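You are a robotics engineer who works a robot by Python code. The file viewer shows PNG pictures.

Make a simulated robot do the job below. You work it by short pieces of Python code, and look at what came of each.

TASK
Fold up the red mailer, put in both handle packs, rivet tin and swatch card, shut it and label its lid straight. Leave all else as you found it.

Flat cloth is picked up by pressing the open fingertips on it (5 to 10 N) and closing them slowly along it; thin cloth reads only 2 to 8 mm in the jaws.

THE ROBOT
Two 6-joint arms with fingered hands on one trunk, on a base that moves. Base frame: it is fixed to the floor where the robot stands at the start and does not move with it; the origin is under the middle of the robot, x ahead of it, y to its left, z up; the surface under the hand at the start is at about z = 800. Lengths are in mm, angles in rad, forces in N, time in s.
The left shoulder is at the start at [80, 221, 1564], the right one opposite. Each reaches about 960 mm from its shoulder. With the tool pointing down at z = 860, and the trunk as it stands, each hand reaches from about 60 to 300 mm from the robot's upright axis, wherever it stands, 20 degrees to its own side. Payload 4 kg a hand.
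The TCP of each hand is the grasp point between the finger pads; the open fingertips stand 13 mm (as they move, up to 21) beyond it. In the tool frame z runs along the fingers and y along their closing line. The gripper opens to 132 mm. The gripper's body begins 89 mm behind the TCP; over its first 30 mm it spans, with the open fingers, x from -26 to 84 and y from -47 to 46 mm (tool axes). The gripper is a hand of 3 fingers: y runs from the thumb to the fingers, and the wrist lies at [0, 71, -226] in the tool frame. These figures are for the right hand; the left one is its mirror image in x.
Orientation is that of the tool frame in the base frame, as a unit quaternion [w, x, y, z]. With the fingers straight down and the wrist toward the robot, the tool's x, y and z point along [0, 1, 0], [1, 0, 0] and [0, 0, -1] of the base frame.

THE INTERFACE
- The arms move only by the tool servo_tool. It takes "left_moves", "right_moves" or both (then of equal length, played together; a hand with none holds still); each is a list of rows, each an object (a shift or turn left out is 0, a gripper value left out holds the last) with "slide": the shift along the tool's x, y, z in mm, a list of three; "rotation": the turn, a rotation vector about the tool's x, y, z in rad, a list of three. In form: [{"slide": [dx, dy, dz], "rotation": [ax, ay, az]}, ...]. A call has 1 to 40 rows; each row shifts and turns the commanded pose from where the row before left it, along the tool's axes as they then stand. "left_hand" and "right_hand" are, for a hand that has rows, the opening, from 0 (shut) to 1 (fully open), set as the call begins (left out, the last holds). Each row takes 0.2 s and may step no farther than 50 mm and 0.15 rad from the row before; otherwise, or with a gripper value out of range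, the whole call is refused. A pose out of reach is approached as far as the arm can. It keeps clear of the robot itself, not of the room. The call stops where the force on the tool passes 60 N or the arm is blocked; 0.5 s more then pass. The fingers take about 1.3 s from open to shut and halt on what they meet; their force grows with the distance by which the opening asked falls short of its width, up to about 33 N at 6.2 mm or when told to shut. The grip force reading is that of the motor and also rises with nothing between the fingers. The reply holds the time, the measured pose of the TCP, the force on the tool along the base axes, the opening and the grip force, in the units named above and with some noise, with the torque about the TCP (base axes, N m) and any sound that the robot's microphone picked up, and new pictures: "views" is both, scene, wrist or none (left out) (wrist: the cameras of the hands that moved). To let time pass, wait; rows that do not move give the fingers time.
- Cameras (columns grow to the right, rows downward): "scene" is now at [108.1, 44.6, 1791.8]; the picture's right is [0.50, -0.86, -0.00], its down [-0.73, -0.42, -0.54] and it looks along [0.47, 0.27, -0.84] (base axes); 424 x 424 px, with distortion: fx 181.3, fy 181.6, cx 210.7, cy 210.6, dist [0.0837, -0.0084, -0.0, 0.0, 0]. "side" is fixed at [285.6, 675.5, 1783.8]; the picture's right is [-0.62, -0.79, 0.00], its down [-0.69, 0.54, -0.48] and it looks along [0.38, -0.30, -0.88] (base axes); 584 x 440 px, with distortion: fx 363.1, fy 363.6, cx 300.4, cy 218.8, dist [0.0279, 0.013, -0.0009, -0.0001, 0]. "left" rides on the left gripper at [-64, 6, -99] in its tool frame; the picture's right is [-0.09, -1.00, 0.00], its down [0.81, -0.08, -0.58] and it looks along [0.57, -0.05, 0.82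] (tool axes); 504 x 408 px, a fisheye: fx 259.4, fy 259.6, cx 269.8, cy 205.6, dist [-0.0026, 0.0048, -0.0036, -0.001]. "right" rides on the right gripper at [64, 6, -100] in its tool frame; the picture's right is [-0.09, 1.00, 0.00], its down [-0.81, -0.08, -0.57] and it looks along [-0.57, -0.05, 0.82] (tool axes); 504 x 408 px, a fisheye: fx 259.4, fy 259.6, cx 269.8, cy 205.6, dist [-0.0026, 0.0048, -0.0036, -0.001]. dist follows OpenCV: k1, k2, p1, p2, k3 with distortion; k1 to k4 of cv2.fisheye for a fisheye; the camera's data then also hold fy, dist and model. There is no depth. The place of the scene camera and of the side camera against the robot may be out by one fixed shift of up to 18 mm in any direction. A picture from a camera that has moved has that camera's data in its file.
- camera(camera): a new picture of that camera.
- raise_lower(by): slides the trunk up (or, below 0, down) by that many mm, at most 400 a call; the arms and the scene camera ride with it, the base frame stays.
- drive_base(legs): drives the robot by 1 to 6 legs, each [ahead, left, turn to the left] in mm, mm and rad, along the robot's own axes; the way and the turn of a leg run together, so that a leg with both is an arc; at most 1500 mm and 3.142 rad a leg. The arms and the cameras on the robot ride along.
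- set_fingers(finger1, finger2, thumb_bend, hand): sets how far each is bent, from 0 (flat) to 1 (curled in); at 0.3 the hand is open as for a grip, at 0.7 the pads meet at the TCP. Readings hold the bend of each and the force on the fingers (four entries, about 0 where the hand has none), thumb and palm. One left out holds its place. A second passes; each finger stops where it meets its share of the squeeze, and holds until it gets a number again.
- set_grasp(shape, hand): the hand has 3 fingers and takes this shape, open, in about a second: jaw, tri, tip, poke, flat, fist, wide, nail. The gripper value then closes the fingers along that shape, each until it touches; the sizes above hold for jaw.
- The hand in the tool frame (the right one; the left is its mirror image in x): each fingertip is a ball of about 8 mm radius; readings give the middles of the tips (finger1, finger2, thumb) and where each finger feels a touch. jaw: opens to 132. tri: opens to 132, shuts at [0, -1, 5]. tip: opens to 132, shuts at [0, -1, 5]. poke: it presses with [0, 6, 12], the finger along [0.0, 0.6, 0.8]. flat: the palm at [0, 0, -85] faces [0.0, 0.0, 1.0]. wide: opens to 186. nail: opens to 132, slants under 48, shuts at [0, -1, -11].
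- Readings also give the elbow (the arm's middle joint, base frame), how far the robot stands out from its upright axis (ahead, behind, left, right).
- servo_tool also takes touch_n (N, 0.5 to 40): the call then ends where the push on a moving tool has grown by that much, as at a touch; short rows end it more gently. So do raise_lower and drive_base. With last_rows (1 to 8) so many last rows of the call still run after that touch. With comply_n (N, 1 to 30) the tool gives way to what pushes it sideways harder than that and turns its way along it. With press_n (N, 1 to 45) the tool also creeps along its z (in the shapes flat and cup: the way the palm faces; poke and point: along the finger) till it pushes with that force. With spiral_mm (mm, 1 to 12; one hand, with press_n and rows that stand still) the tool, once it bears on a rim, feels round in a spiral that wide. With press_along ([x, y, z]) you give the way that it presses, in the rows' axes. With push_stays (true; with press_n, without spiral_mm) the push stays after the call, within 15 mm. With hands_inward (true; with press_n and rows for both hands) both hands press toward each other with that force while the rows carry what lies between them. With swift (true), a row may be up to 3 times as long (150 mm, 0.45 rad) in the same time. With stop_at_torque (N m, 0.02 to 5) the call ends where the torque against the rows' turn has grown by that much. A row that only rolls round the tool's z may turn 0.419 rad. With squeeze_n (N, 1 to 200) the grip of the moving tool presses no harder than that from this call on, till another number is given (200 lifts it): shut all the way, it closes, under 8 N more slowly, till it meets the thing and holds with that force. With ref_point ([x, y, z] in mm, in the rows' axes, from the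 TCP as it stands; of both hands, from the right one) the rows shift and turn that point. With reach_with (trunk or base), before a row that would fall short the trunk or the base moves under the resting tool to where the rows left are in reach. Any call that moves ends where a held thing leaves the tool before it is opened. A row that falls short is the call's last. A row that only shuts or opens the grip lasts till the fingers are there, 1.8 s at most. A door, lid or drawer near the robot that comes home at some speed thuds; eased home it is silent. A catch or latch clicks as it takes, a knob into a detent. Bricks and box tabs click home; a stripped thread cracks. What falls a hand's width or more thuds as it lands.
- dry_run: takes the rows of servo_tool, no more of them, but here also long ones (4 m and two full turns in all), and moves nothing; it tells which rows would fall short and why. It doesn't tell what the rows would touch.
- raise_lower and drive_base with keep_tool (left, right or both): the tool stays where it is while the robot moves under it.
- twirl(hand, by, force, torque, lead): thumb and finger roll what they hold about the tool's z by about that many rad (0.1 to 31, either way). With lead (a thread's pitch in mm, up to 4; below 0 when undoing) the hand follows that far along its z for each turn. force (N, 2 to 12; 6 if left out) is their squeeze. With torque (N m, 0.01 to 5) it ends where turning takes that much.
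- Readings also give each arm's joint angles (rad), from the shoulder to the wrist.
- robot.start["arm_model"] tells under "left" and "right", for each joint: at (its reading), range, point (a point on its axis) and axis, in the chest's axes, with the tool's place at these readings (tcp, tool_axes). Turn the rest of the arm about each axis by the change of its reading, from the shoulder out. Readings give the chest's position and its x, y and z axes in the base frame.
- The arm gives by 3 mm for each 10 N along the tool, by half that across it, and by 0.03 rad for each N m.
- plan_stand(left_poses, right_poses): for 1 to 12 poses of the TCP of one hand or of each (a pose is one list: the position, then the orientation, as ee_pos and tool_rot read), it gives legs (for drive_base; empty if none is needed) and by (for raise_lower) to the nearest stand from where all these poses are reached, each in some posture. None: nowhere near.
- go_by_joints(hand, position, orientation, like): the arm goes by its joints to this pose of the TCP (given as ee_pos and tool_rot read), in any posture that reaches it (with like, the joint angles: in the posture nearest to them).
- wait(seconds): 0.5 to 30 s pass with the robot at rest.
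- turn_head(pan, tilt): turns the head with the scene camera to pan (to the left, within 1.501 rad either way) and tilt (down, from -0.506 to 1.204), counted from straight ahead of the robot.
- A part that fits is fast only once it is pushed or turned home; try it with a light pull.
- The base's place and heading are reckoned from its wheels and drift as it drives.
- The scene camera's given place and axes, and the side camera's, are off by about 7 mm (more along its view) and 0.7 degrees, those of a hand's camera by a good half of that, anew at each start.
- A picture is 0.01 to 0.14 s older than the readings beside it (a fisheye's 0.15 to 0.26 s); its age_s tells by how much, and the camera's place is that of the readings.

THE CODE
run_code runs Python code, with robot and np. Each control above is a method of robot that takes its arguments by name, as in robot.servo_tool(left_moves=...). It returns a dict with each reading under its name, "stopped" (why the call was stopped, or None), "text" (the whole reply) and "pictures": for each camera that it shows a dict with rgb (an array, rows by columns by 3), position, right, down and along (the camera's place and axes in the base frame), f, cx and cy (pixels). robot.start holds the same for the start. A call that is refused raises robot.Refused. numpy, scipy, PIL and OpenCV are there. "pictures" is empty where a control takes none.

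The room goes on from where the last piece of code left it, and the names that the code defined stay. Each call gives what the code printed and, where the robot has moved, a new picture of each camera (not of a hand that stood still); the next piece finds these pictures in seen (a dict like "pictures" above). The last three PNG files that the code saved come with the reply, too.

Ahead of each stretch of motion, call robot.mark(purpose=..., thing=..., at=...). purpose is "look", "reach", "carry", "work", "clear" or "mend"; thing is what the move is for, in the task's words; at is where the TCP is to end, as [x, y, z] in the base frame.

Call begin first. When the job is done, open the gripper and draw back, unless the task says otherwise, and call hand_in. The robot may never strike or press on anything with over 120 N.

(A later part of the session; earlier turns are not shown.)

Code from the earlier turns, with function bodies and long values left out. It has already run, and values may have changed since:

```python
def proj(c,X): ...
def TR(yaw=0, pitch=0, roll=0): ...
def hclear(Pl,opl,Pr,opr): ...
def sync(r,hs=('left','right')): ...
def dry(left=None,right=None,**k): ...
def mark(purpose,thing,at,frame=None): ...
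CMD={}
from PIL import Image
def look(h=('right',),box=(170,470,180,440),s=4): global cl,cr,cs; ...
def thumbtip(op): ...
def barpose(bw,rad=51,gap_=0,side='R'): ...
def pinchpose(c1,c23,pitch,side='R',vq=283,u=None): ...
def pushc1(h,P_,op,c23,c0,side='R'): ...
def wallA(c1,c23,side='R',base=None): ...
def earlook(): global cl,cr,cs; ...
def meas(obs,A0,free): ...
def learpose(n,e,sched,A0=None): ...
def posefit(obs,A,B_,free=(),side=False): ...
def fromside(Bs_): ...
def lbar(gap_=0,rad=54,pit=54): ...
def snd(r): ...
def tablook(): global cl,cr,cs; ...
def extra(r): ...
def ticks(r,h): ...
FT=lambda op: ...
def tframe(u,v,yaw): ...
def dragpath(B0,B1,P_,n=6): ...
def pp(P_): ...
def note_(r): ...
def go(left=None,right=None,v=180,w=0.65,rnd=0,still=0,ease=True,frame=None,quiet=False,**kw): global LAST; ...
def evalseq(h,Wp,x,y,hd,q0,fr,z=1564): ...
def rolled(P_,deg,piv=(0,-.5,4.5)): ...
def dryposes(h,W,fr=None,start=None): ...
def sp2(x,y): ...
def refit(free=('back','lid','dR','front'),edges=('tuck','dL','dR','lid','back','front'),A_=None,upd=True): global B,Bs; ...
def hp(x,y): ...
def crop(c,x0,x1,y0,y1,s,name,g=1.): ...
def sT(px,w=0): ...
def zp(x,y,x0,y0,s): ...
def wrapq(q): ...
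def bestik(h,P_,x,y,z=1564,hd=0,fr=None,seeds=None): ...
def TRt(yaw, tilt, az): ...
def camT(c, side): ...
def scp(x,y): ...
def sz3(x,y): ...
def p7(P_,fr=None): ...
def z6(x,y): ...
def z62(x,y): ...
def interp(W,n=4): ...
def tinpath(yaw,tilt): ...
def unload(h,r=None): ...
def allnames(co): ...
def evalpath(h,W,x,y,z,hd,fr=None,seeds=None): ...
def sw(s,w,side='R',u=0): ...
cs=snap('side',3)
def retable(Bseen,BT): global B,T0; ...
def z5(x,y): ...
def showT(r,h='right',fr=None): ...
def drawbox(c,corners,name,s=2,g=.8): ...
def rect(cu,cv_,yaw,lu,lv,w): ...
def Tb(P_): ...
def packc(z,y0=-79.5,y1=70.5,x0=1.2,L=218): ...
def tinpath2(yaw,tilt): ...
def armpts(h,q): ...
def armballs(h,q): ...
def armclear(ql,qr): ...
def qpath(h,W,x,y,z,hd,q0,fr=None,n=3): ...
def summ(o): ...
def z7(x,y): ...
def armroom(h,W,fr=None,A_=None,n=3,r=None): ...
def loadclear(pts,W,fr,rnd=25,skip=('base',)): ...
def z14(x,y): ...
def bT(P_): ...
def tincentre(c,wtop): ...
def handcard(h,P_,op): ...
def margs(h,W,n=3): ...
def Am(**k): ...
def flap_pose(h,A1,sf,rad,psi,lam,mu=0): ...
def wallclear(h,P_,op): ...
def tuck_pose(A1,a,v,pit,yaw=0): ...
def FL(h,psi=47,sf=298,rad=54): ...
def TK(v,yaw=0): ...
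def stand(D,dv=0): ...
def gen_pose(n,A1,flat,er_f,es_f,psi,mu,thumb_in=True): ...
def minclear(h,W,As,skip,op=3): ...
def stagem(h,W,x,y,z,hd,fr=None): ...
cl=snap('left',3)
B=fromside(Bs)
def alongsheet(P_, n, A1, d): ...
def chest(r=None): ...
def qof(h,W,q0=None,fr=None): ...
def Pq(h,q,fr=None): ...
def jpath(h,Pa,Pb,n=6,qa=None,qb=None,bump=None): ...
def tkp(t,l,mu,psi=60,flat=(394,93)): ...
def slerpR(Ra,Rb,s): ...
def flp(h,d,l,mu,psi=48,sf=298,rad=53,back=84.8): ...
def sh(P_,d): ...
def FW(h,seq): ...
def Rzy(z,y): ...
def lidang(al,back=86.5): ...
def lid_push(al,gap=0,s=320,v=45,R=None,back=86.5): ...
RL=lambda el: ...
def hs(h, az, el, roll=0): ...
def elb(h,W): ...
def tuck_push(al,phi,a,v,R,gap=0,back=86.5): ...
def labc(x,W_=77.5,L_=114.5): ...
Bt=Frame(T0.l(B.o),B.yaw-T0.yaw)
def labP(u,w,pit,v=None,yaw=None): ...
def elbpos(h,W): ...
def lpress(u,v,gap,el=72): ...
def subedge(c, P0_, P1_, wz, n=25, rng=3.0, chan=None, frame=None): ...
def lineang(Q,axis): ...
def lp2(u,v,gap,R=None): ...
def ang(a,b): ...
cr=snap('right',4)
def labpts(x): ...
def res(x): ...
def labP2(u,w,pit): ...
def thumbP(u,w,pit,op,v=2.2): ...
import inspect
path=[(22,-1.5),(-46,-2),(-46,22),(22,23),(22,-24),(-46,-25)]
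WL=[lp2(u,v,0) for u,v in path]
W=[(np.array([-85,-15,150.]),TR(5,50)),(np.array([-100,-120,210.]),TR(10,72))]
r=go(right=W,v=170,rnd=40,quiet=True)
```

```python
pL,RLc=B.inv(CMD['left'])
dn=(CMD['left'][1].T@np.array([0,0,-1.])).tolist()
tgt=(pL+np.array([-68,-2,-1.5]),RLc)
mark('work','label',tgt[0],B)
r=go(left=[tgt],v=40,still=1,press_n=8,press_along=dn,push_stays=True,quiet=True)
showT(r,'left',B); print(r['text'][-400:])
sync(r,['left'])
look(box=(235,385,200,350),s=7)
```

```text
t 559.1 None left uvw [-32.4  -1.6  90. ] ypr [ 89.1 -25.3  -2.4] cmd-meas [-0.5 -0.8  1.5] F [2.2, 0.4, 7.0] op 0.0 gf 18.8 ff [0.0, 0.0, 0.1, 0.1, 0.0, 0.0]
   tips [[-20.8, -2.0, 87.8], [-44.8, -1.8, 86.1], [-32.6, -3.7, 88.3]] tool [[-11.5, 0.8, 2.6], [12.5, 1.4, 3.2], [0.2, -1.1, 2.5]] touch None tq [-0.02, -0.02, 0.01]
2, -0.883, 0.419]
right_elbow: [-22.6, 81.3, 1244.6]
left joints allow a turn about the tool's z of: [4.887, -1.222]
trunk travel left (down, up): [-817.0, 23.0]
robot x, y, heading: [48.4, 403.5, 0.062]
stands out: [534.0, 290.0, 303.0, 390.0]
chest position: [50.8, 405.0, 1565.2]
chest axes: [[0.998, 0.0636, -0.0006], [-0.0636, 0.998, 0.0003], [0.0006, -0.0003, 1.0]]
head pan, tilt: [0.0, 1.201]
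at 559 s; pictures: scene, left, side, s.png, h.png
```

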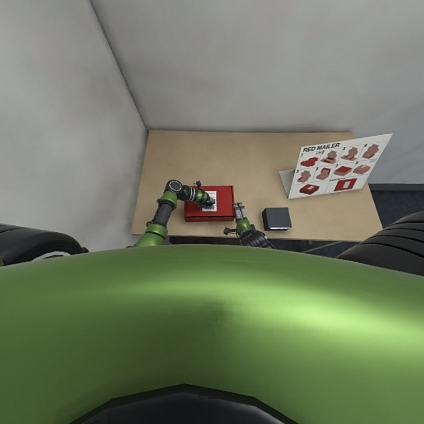

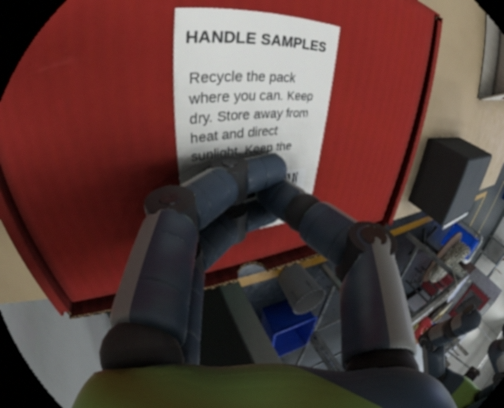

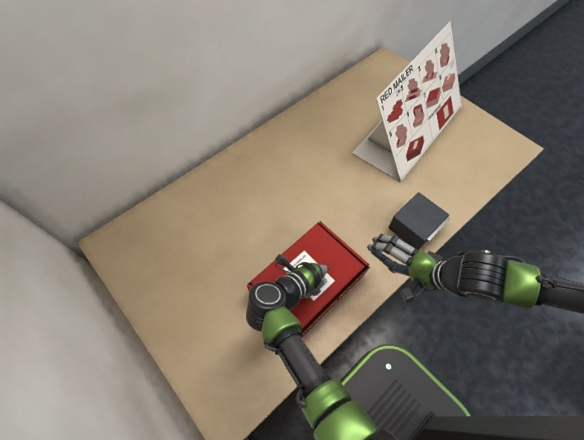

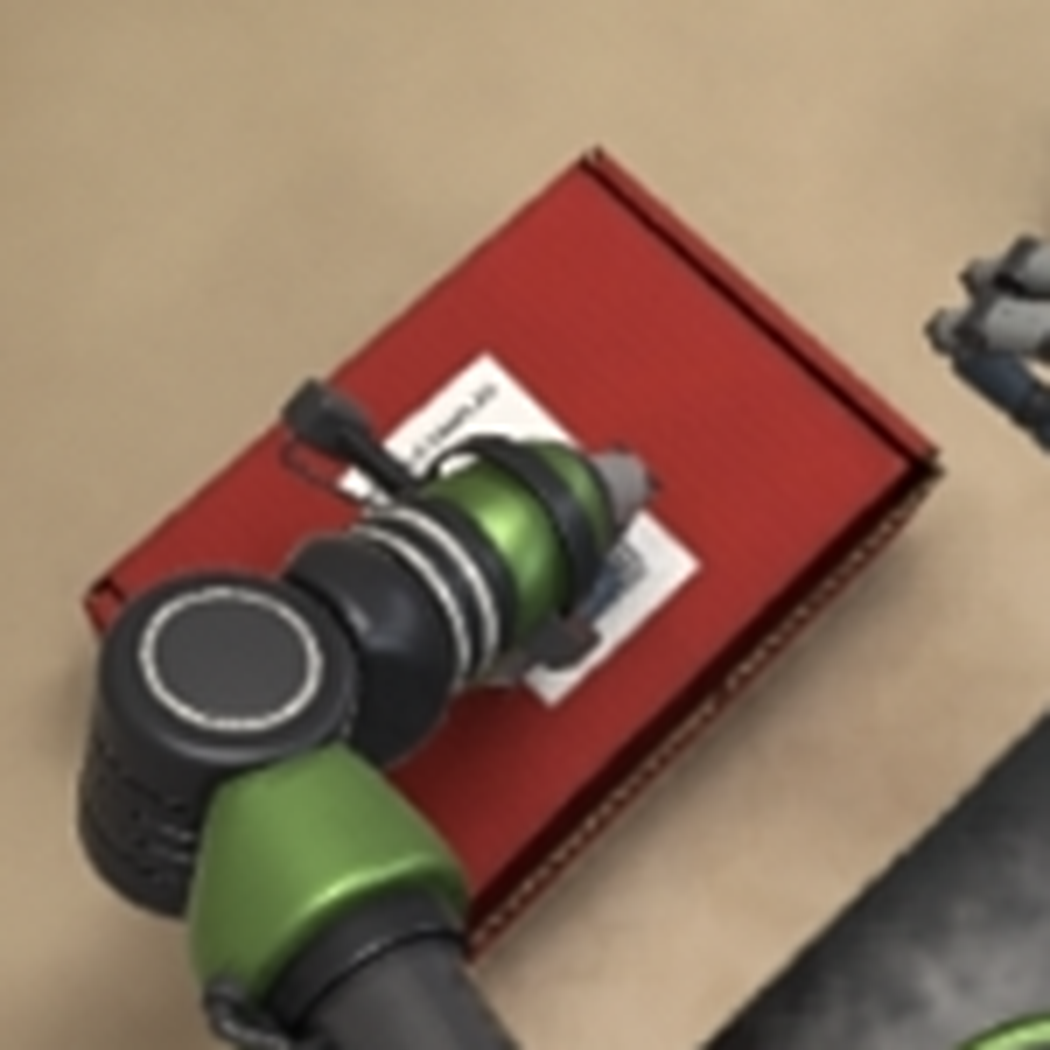

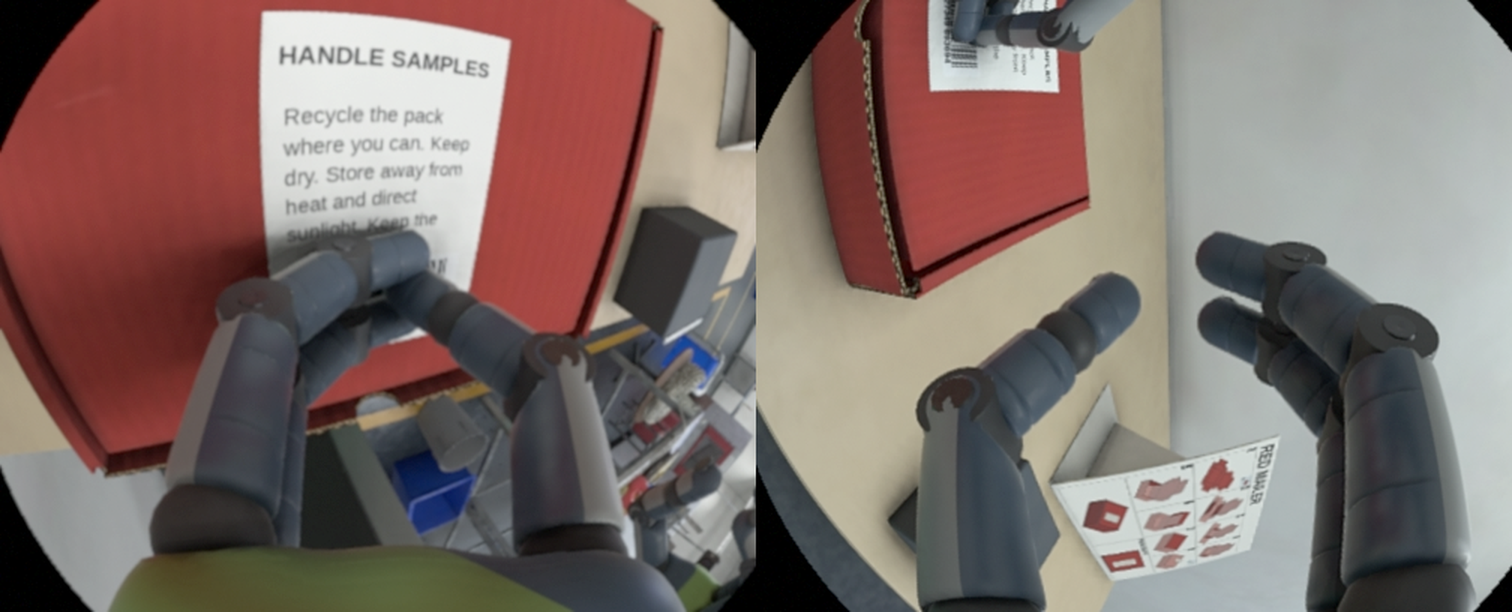

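```python
pL,RLc=B.inv(CMD['left'])
dn=(CMD['left'][1].T@np.array([0,0,-1.])).tolist()
W=[(pL+np.array(d),RLc) for d in ([-2,24,0],[75,25,2.5],[75,-22,2.5],[-2,-23,0])]
mark('work','label',W[-1][0],B)
r=go(left=W,v=55,rnd=10,still=1,press_n=8,press_along=dn,push_stays=True,quiet=True)
showT(r,'left',B); print(r['text'][-200:])
sync(r,['left'])
look(box=(235,385,200,350),s=7)
```

```text
t 563.8 None left uvw [-33.1 -25.2  89.1] ypr [ 89.1 -25.3  -2.4] cmd-meas [-1.3  0.6  0.9] F [3.1, 0.5, 6.7] op 0.0 gf 18.1 ff [0.0, 0.1, 0.0, 0.1, 0.0, 0.1]
   tips [[-21.5, -25.6, 86.9], [-45.5, -25.4, 85.2], [-33.3, -27.3, 87.4]] tool [[-11.5, 0.8, 2.6], [12.5, 1.4, 3.2], [0.2, -1.1, 2.5]] touch None tq [-0.03, -0.07, 0.01]
62]
stands out: [532.0, 290.0, 307.0, 390.0]
chest position: [50.9, 405.0, 1565.2]
chest axes: [[0.998, 0.0636, -0.0007], [-0.0636, 0.998, 0.0003], [0.0007, -0.0002, 1.0]]
head pan, tilt: [0.0, 1.201]
at 564 s; pictures: scene, left, side, s.png, h.png
```

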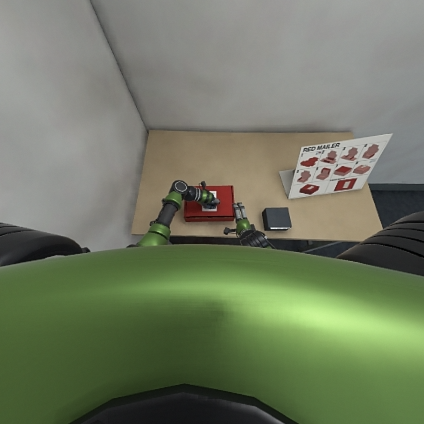

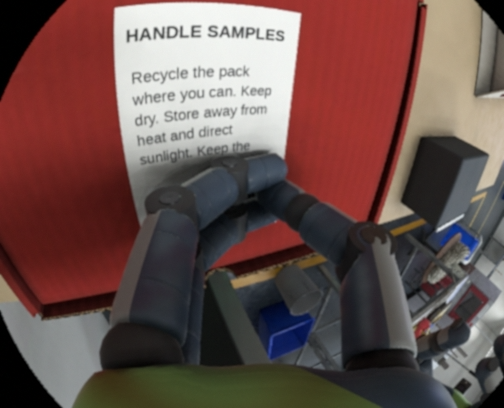

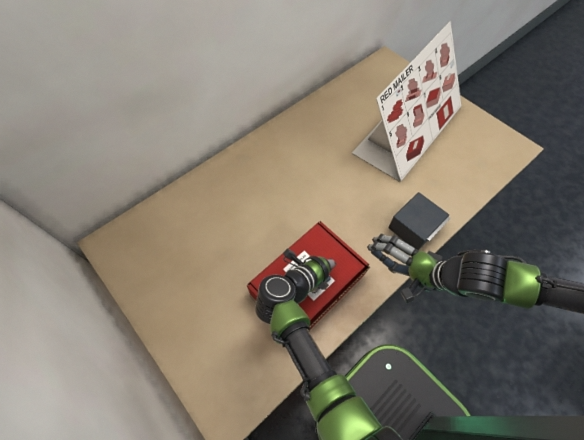

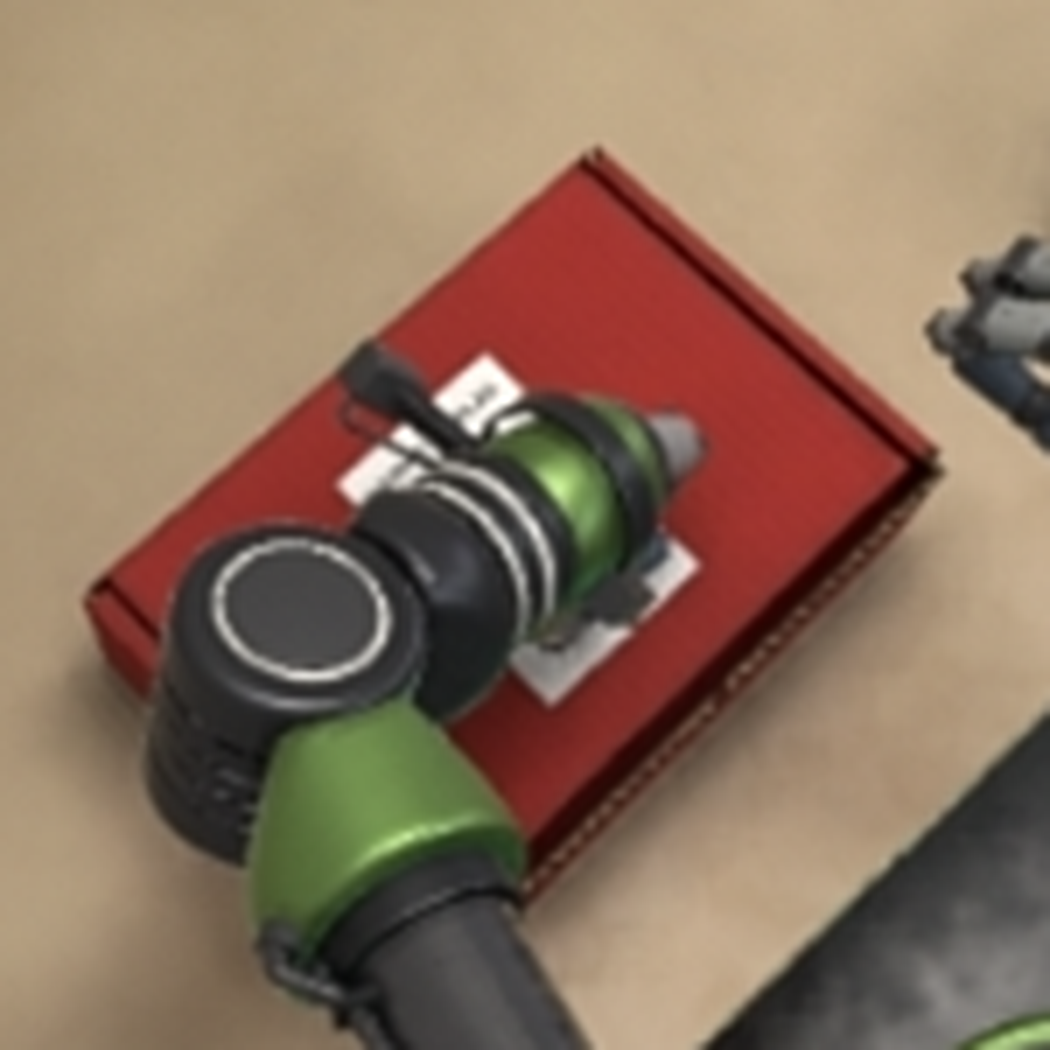

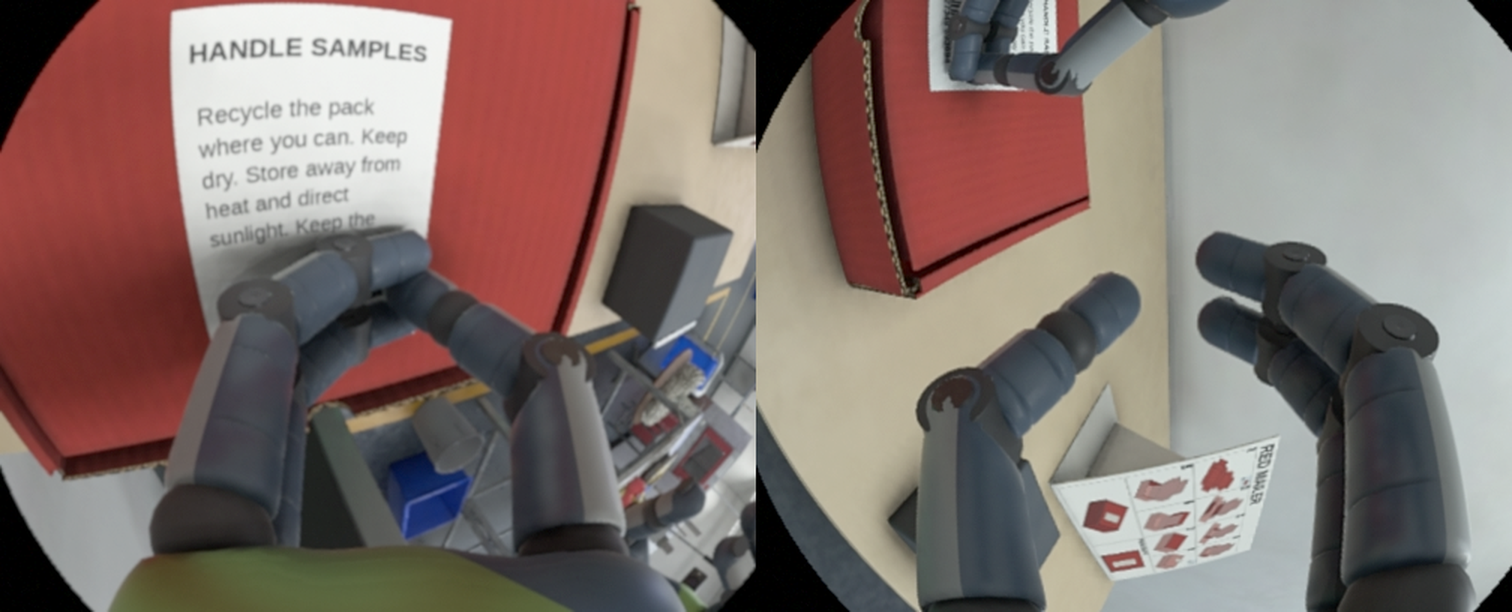

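```python
pL,RLc=B.inv(CMD['left'])
W=[(pL+np.array([2,4,25]),RLc),(np.array([0,25,185.]),RLc)]
print(dry(left=W)[:60] if isinstance(dry(left=W),str) else '')
mark('clear','label',W[-1][0],B)
r=go(left=W,v=130,rnd=15,quiet=True)
showT(r,'left',B); print([k for k in r if 'sound' in k or 'heard' in k])
look(box=(235,385,200,350),s=7)
```

```text
every row is in reach
left fingertips at the last pose, as n
t 565.5 None left uvw [ -3.3  26.5 183.7] ypr [ 89.2 -25.3  -2. ] cmd-meas [ 3.3 -1.5  1.3] F [0.3, 1.0, 0.4] op 0.0 gf 17.5 ff [0.0, 0.0, 0.0, 0.0, 0.0, 0.1]
   tips [[8.5, 27.0, 180.0], [-15.6, 26.3, 179.9], [-3.4, 24.4, 182.0]] tool [[-11.6, 2.2, 3.5], [12.5, 1.4, 3.2], [0.2, -1.1, 2.5]] touch None tq [0.0, 0.02, -0.02]
[]
at 565 s; pictures: scene, left, side, s.png, h.png
```

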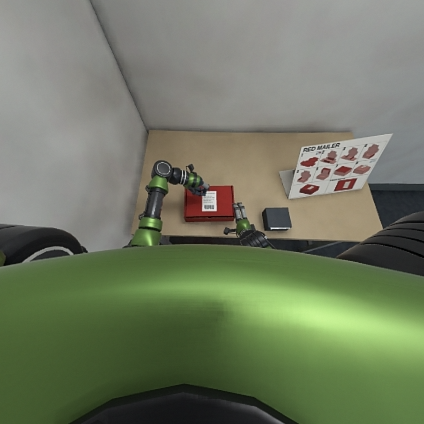

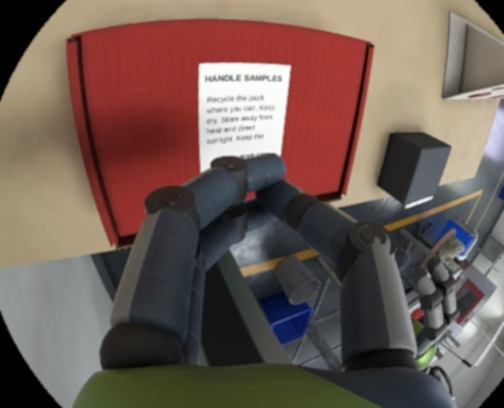

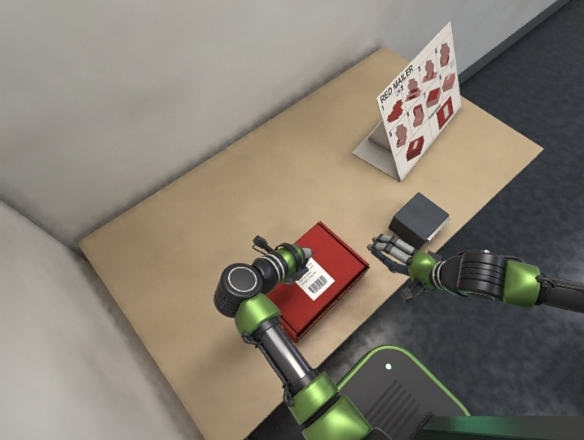

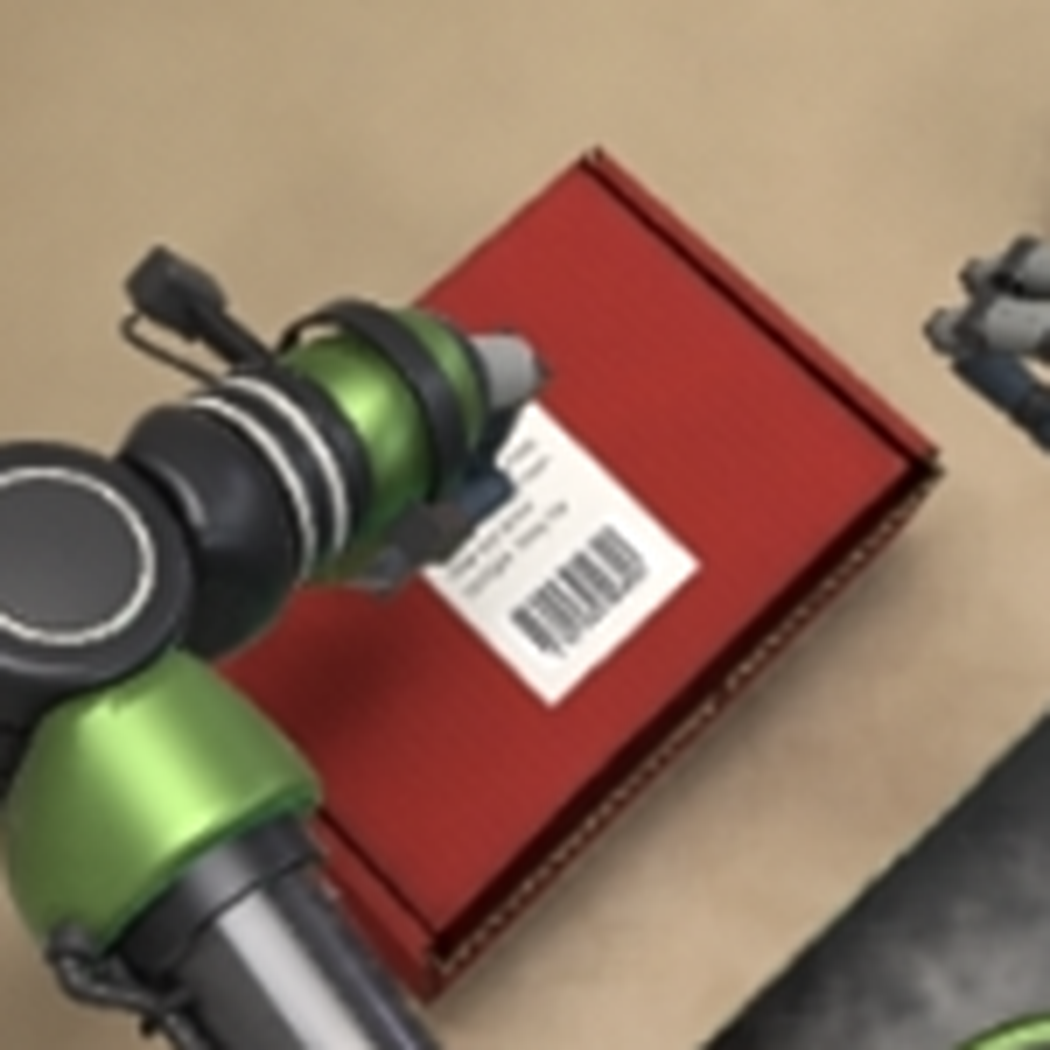

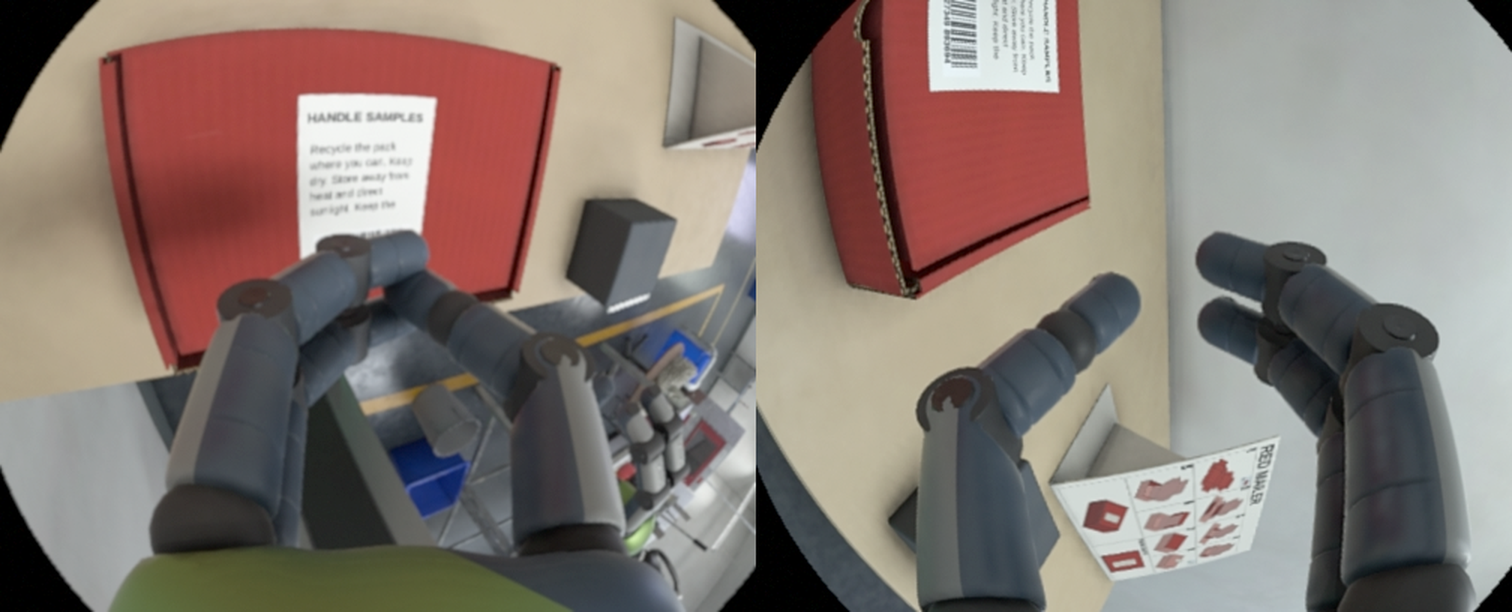

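```python
import scipy.ndimage as ndi
def rect(c,wz=79,s=3):
    us=np.arange(115,-125,-1/s); vs=np.arange(160,-160,-1/s)
    U,V=np.meshgrid(us,vs,indexing='ij'); 
    o=Bt.pose(np.zeros(3),np.eye(3)); X=np.stack([U,V,np.full_like(U,wz)],-1)@o[1].T+o[0]
    uv=proj(c,X)
    return np.stack([ndi.map_coordinates(c['rgb'][...,k].astype(float),[uv[...,1],uv[...,0]],order=1) for k in range(3)],-1).astype(np.uint8)
cL=camT(cl,False); cS=camT(cs,True); cR=camT(cr,False)
Image.fromarray(np.hstack([rect(cL,79,2.3),rect(cS,79,2.3)])).save('r.png')
red=lambda im: im[...,0]-im[...,1]
print('left cam')
print('lid back',lineang(subedge(cL,(87,-110),(87,110),80,25,6),'v'))
print('label far',lineang(subedge(cL,(55,-32),(55,30),80,25,6),'v'))
print('label L',lineang(subedge(cL,(50,37),(-20,37),79.5,25,6),'u'))
print('label R',lineang(subedge(cL,(50,-39),(-20,-39),79.5,25,6),'u'))
print('lid L',lineang(subedge(cL,(80,124),(-70,122),79.5,25,5,lambda im:im[...,0]),'u'))
print('lid R',lineang(subedge(cL,(80,-124),(-70,-126),79.5,25,5,lambda im:im[...,0]),'u'))
print('side cam')
print('label near',lineang(subedge(cS,(-59,-32),(-59,30),78,25,7),'v'))
print('lid front',lineang(subedge(cS,(-88,-110),(-90,110),77,25,6,lambda im:im[...,0]),'v'))
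print('label R',lineang(subedge(cS,(15,-39),(-52,-39),79,25,7),'u'))
Image.fromarray((255*(cr['rgb'][0:215,20:260]/255.)**.65).astype(np.uint8)).resize((1200,1075),Image.LANCZOS).save('z.png')
```

```text
left cam
lid back (0.93, 89.9, 25)
label far (0.34, 54.6, 25)
label L (-0.13, 40.6, 25)
label R (-0.57, -37.5, 25)
lid L (1.3, 125.9, 25)
lid R (0.18, -125.0, 25)
side cam
label near (0.23, -63.0, 25)
lid front (1.03, -90.3, 25)
label R (-0.19, -37.6, 25)
at 565 s; pictures: r.png, z.png
```

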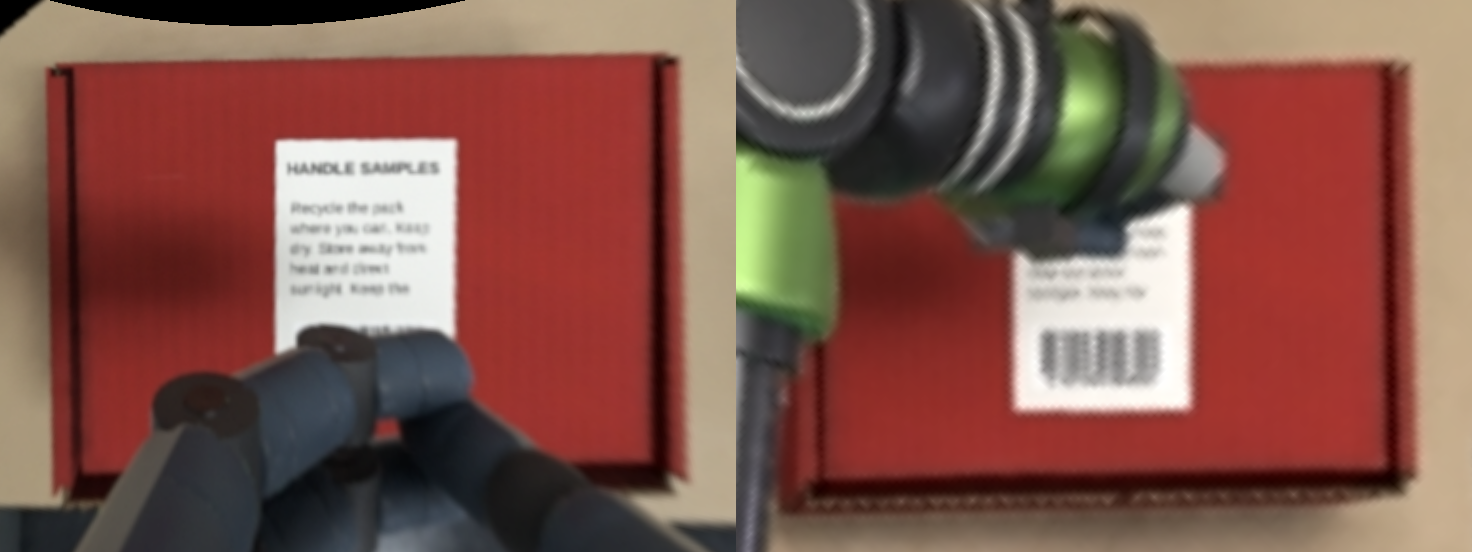

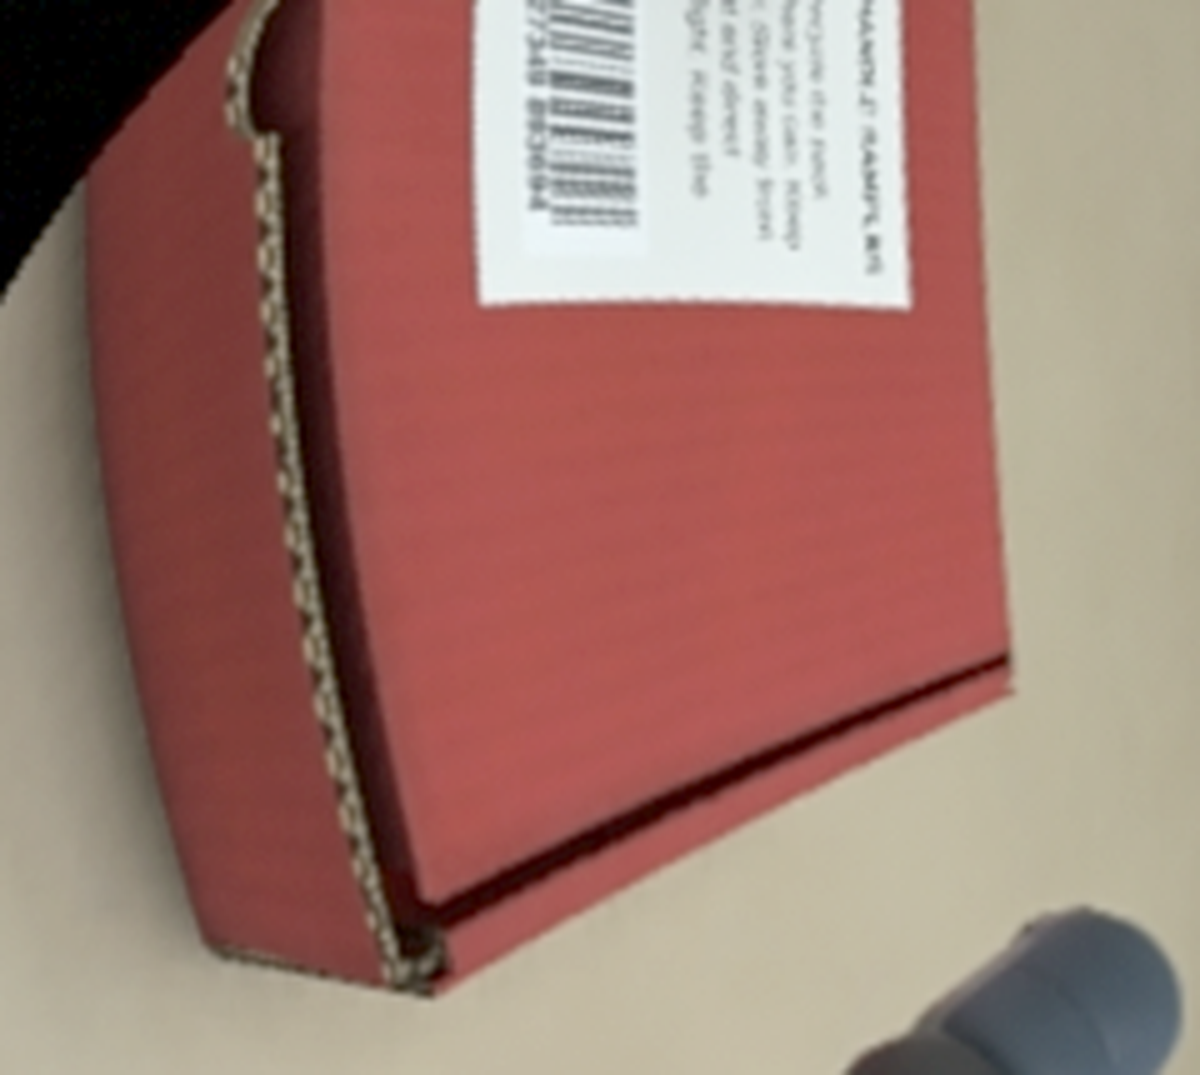

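```python
pL,RLc=B.inv(CMD['left']); pR,RRc=B.inv(CMD['right'])
WLf=[(np.array([-90,75,265.]),RLc)]
WRf=[(np.array([-125,-130,265.]),RRc)]
print(elb('left',WLf),elb('right',WRf))
armroom('left',WLf,B); armroom('right',WRf,B)
print(hclear(WLf[0],132,WRf[0],132), wallclear('left',WLf[0],132))
print(dry(left=WLf,right=WRf))
```

```text
[74] [146]
IK ((0.3, 5), 74) box (286, 'lid') card 662 arms 150 wall 137
IK ((0.31, 3), 146) box (293, 'lid') card 498 arms 150 wall 541
(110, 'thd', 'f1d') 137
every row is in reach
left fingertips at the last pose, as now bent (base frame): [[445.0, 505.0, 1061.0], [422.0, 503.0, 1061.0], [434.0, 502.0, 1064.0]]
right fingertips at the last pose, as now bent (base frame): [[423.0, 311.0, 1080.0], [429.0, 287.0, 1080.0], [416.0, 296.0, 1049.0]]
at 565 s; pictures: scene, side
```

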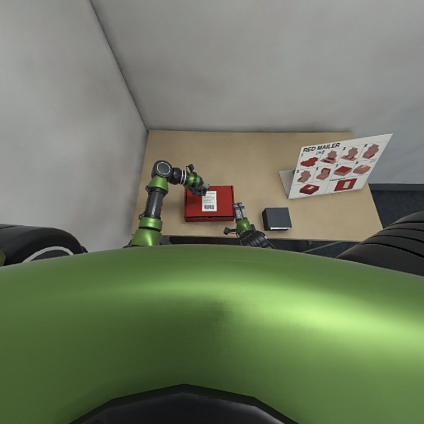

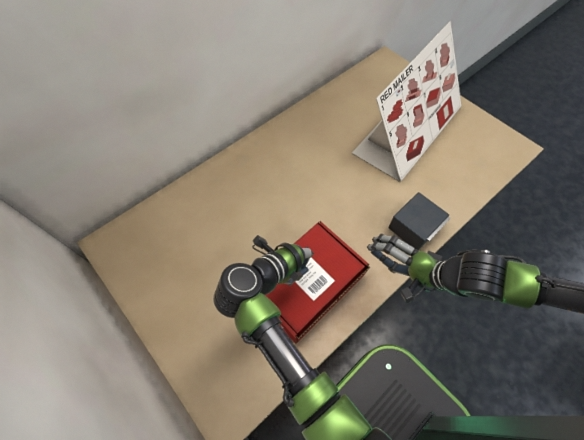

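```python
mark('clear','red mailer',WLf[0][0],B)
r=go(left=WLf,right=WRf,v=110,left_hand=1.0,right_hand=0.8,quiet=True)
showT(r,'left',B); showT(r,'right',B)
look(box=(235,385,200,350),s=7)
cL=camT(cl,False); cS=camT(cs,True)
Image.fromarray(np.hstack([rect(cL,79,2.3),rect(cS,79,2.3)])).save('r.png')
```

```text
t 568.2 None left uvw [-94.6  76.7 262.7] ypr [ 89.2 -25.3  -2. ] cmd-meas [ 4.6 -1.7  2.3] F [-0.5, -0.5, -0.4] op 131.1 gf 0.0 ff [0.0, 0.1, 0.0, 0.1, 0.0, 0.0]
   tips [[-81.7, 141.5, 226.6], [-105.2, 141.2, 226.2], [-95.5, 7.3, 291.3]] tool [[-11.8, 74.2, 5.4], [11.7, 73.8, 5.2], [0.1, -74.9, 3.8]] touch None tq [0.02, -0.01, 0.0]
t 568.2 None right uvw [-122.4 -133.   264.4] ypr [10.6 71.8 -0.4] cmd-meas [-2.6  3.   0.6] F [0.5, 0.8, 0.5] op 147.7 gf 0.2 ff [0.0, 0.0, 0.1, 0.0, 0.0, 0.0]
   tips [[-99.8, -116.5, 342.9], [-94.0, -140.0, 342.2], [-148.7, -138.4, 184.5]] tool [[12.1, 82.4, -0.6], [-12.1, 82.2, 1.1], [-0.4, -84.3, -0.6]] touch None tq [0.0, 0.04, -0.01]
at 568 s; pictures: scene, right, left, side, s.png, h.png, r.png
```

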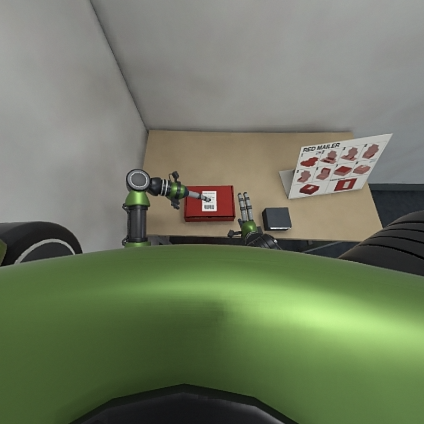

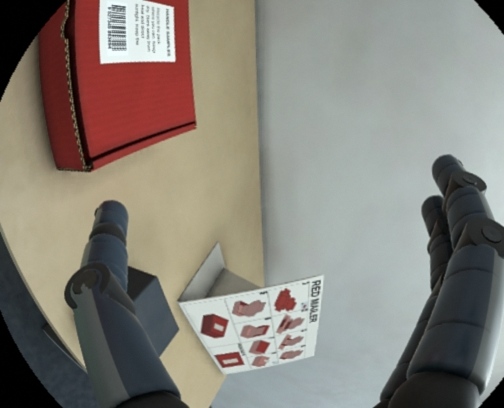

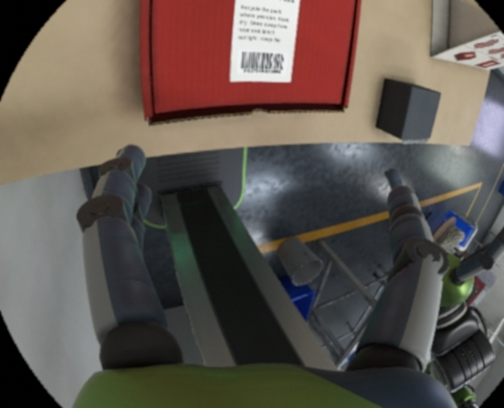

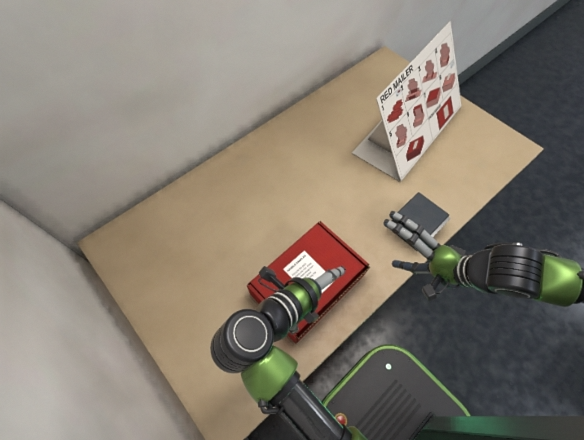

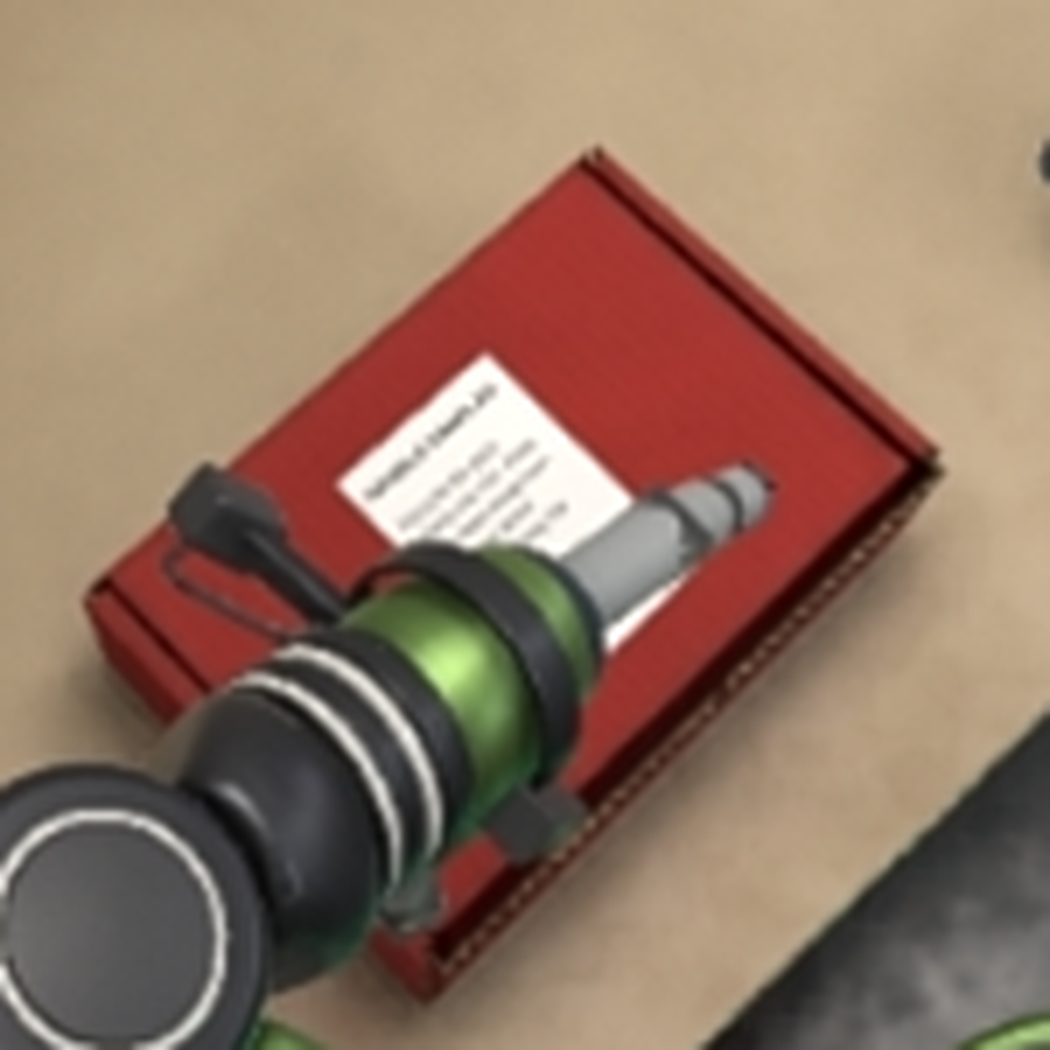

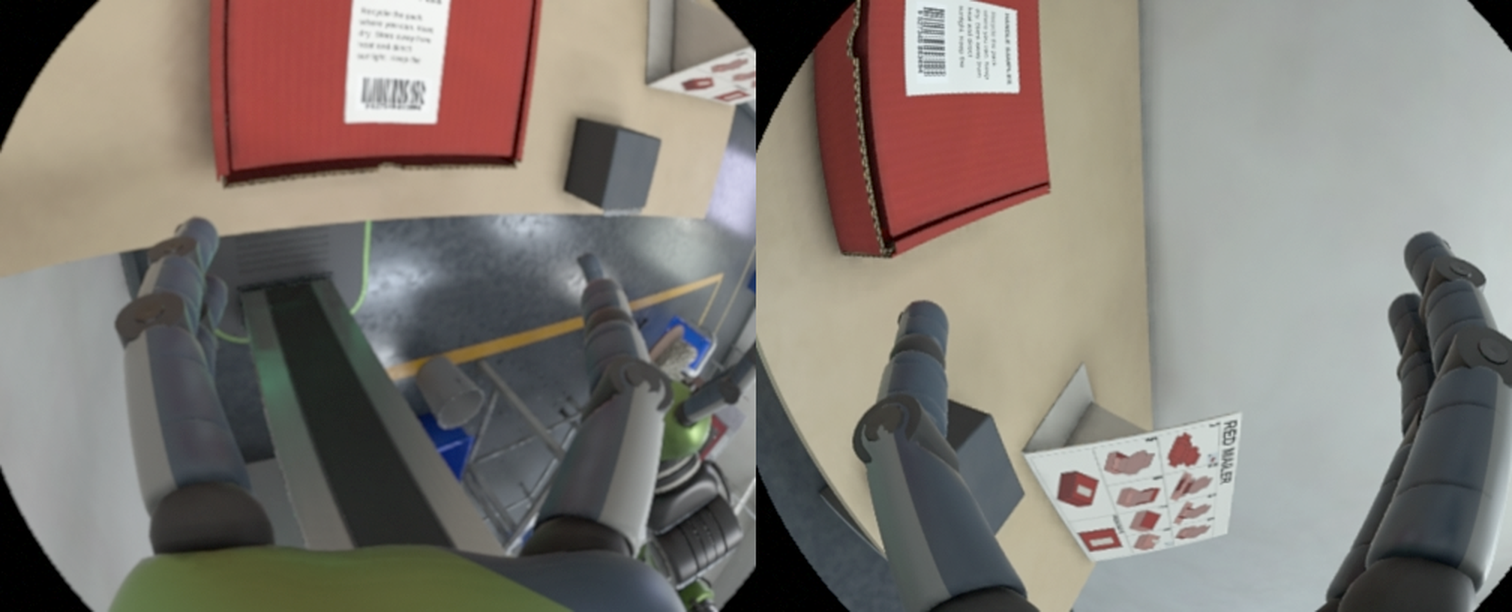

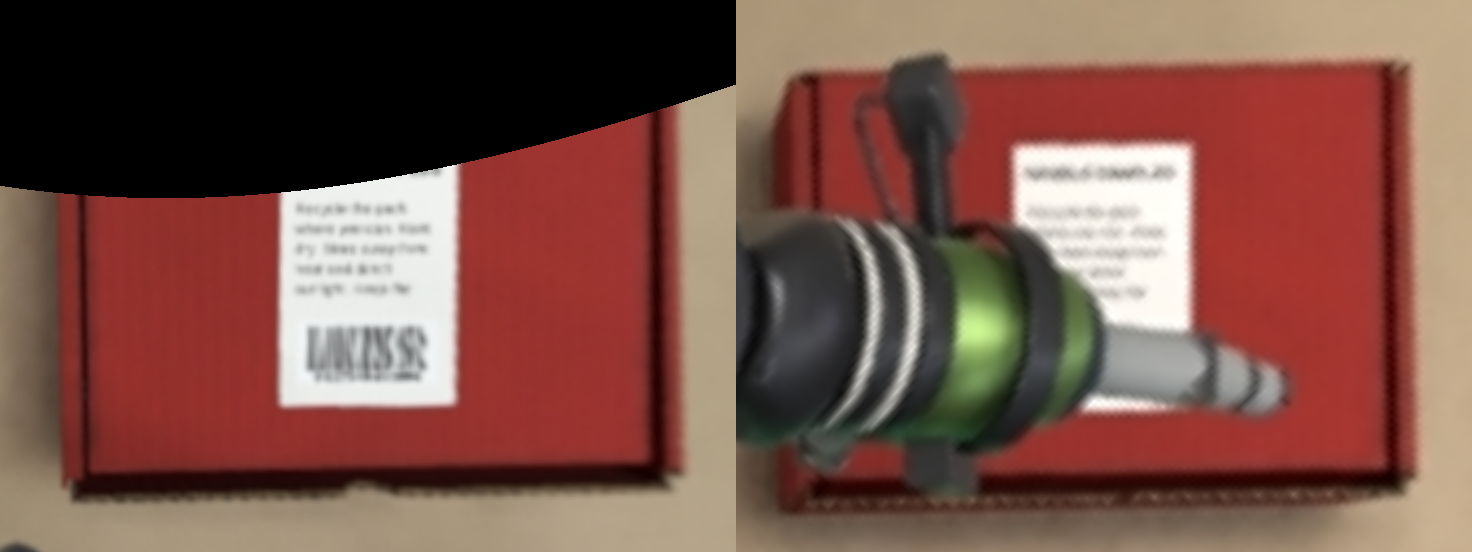

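Request:
hand_in()

```text
Handed in.
```

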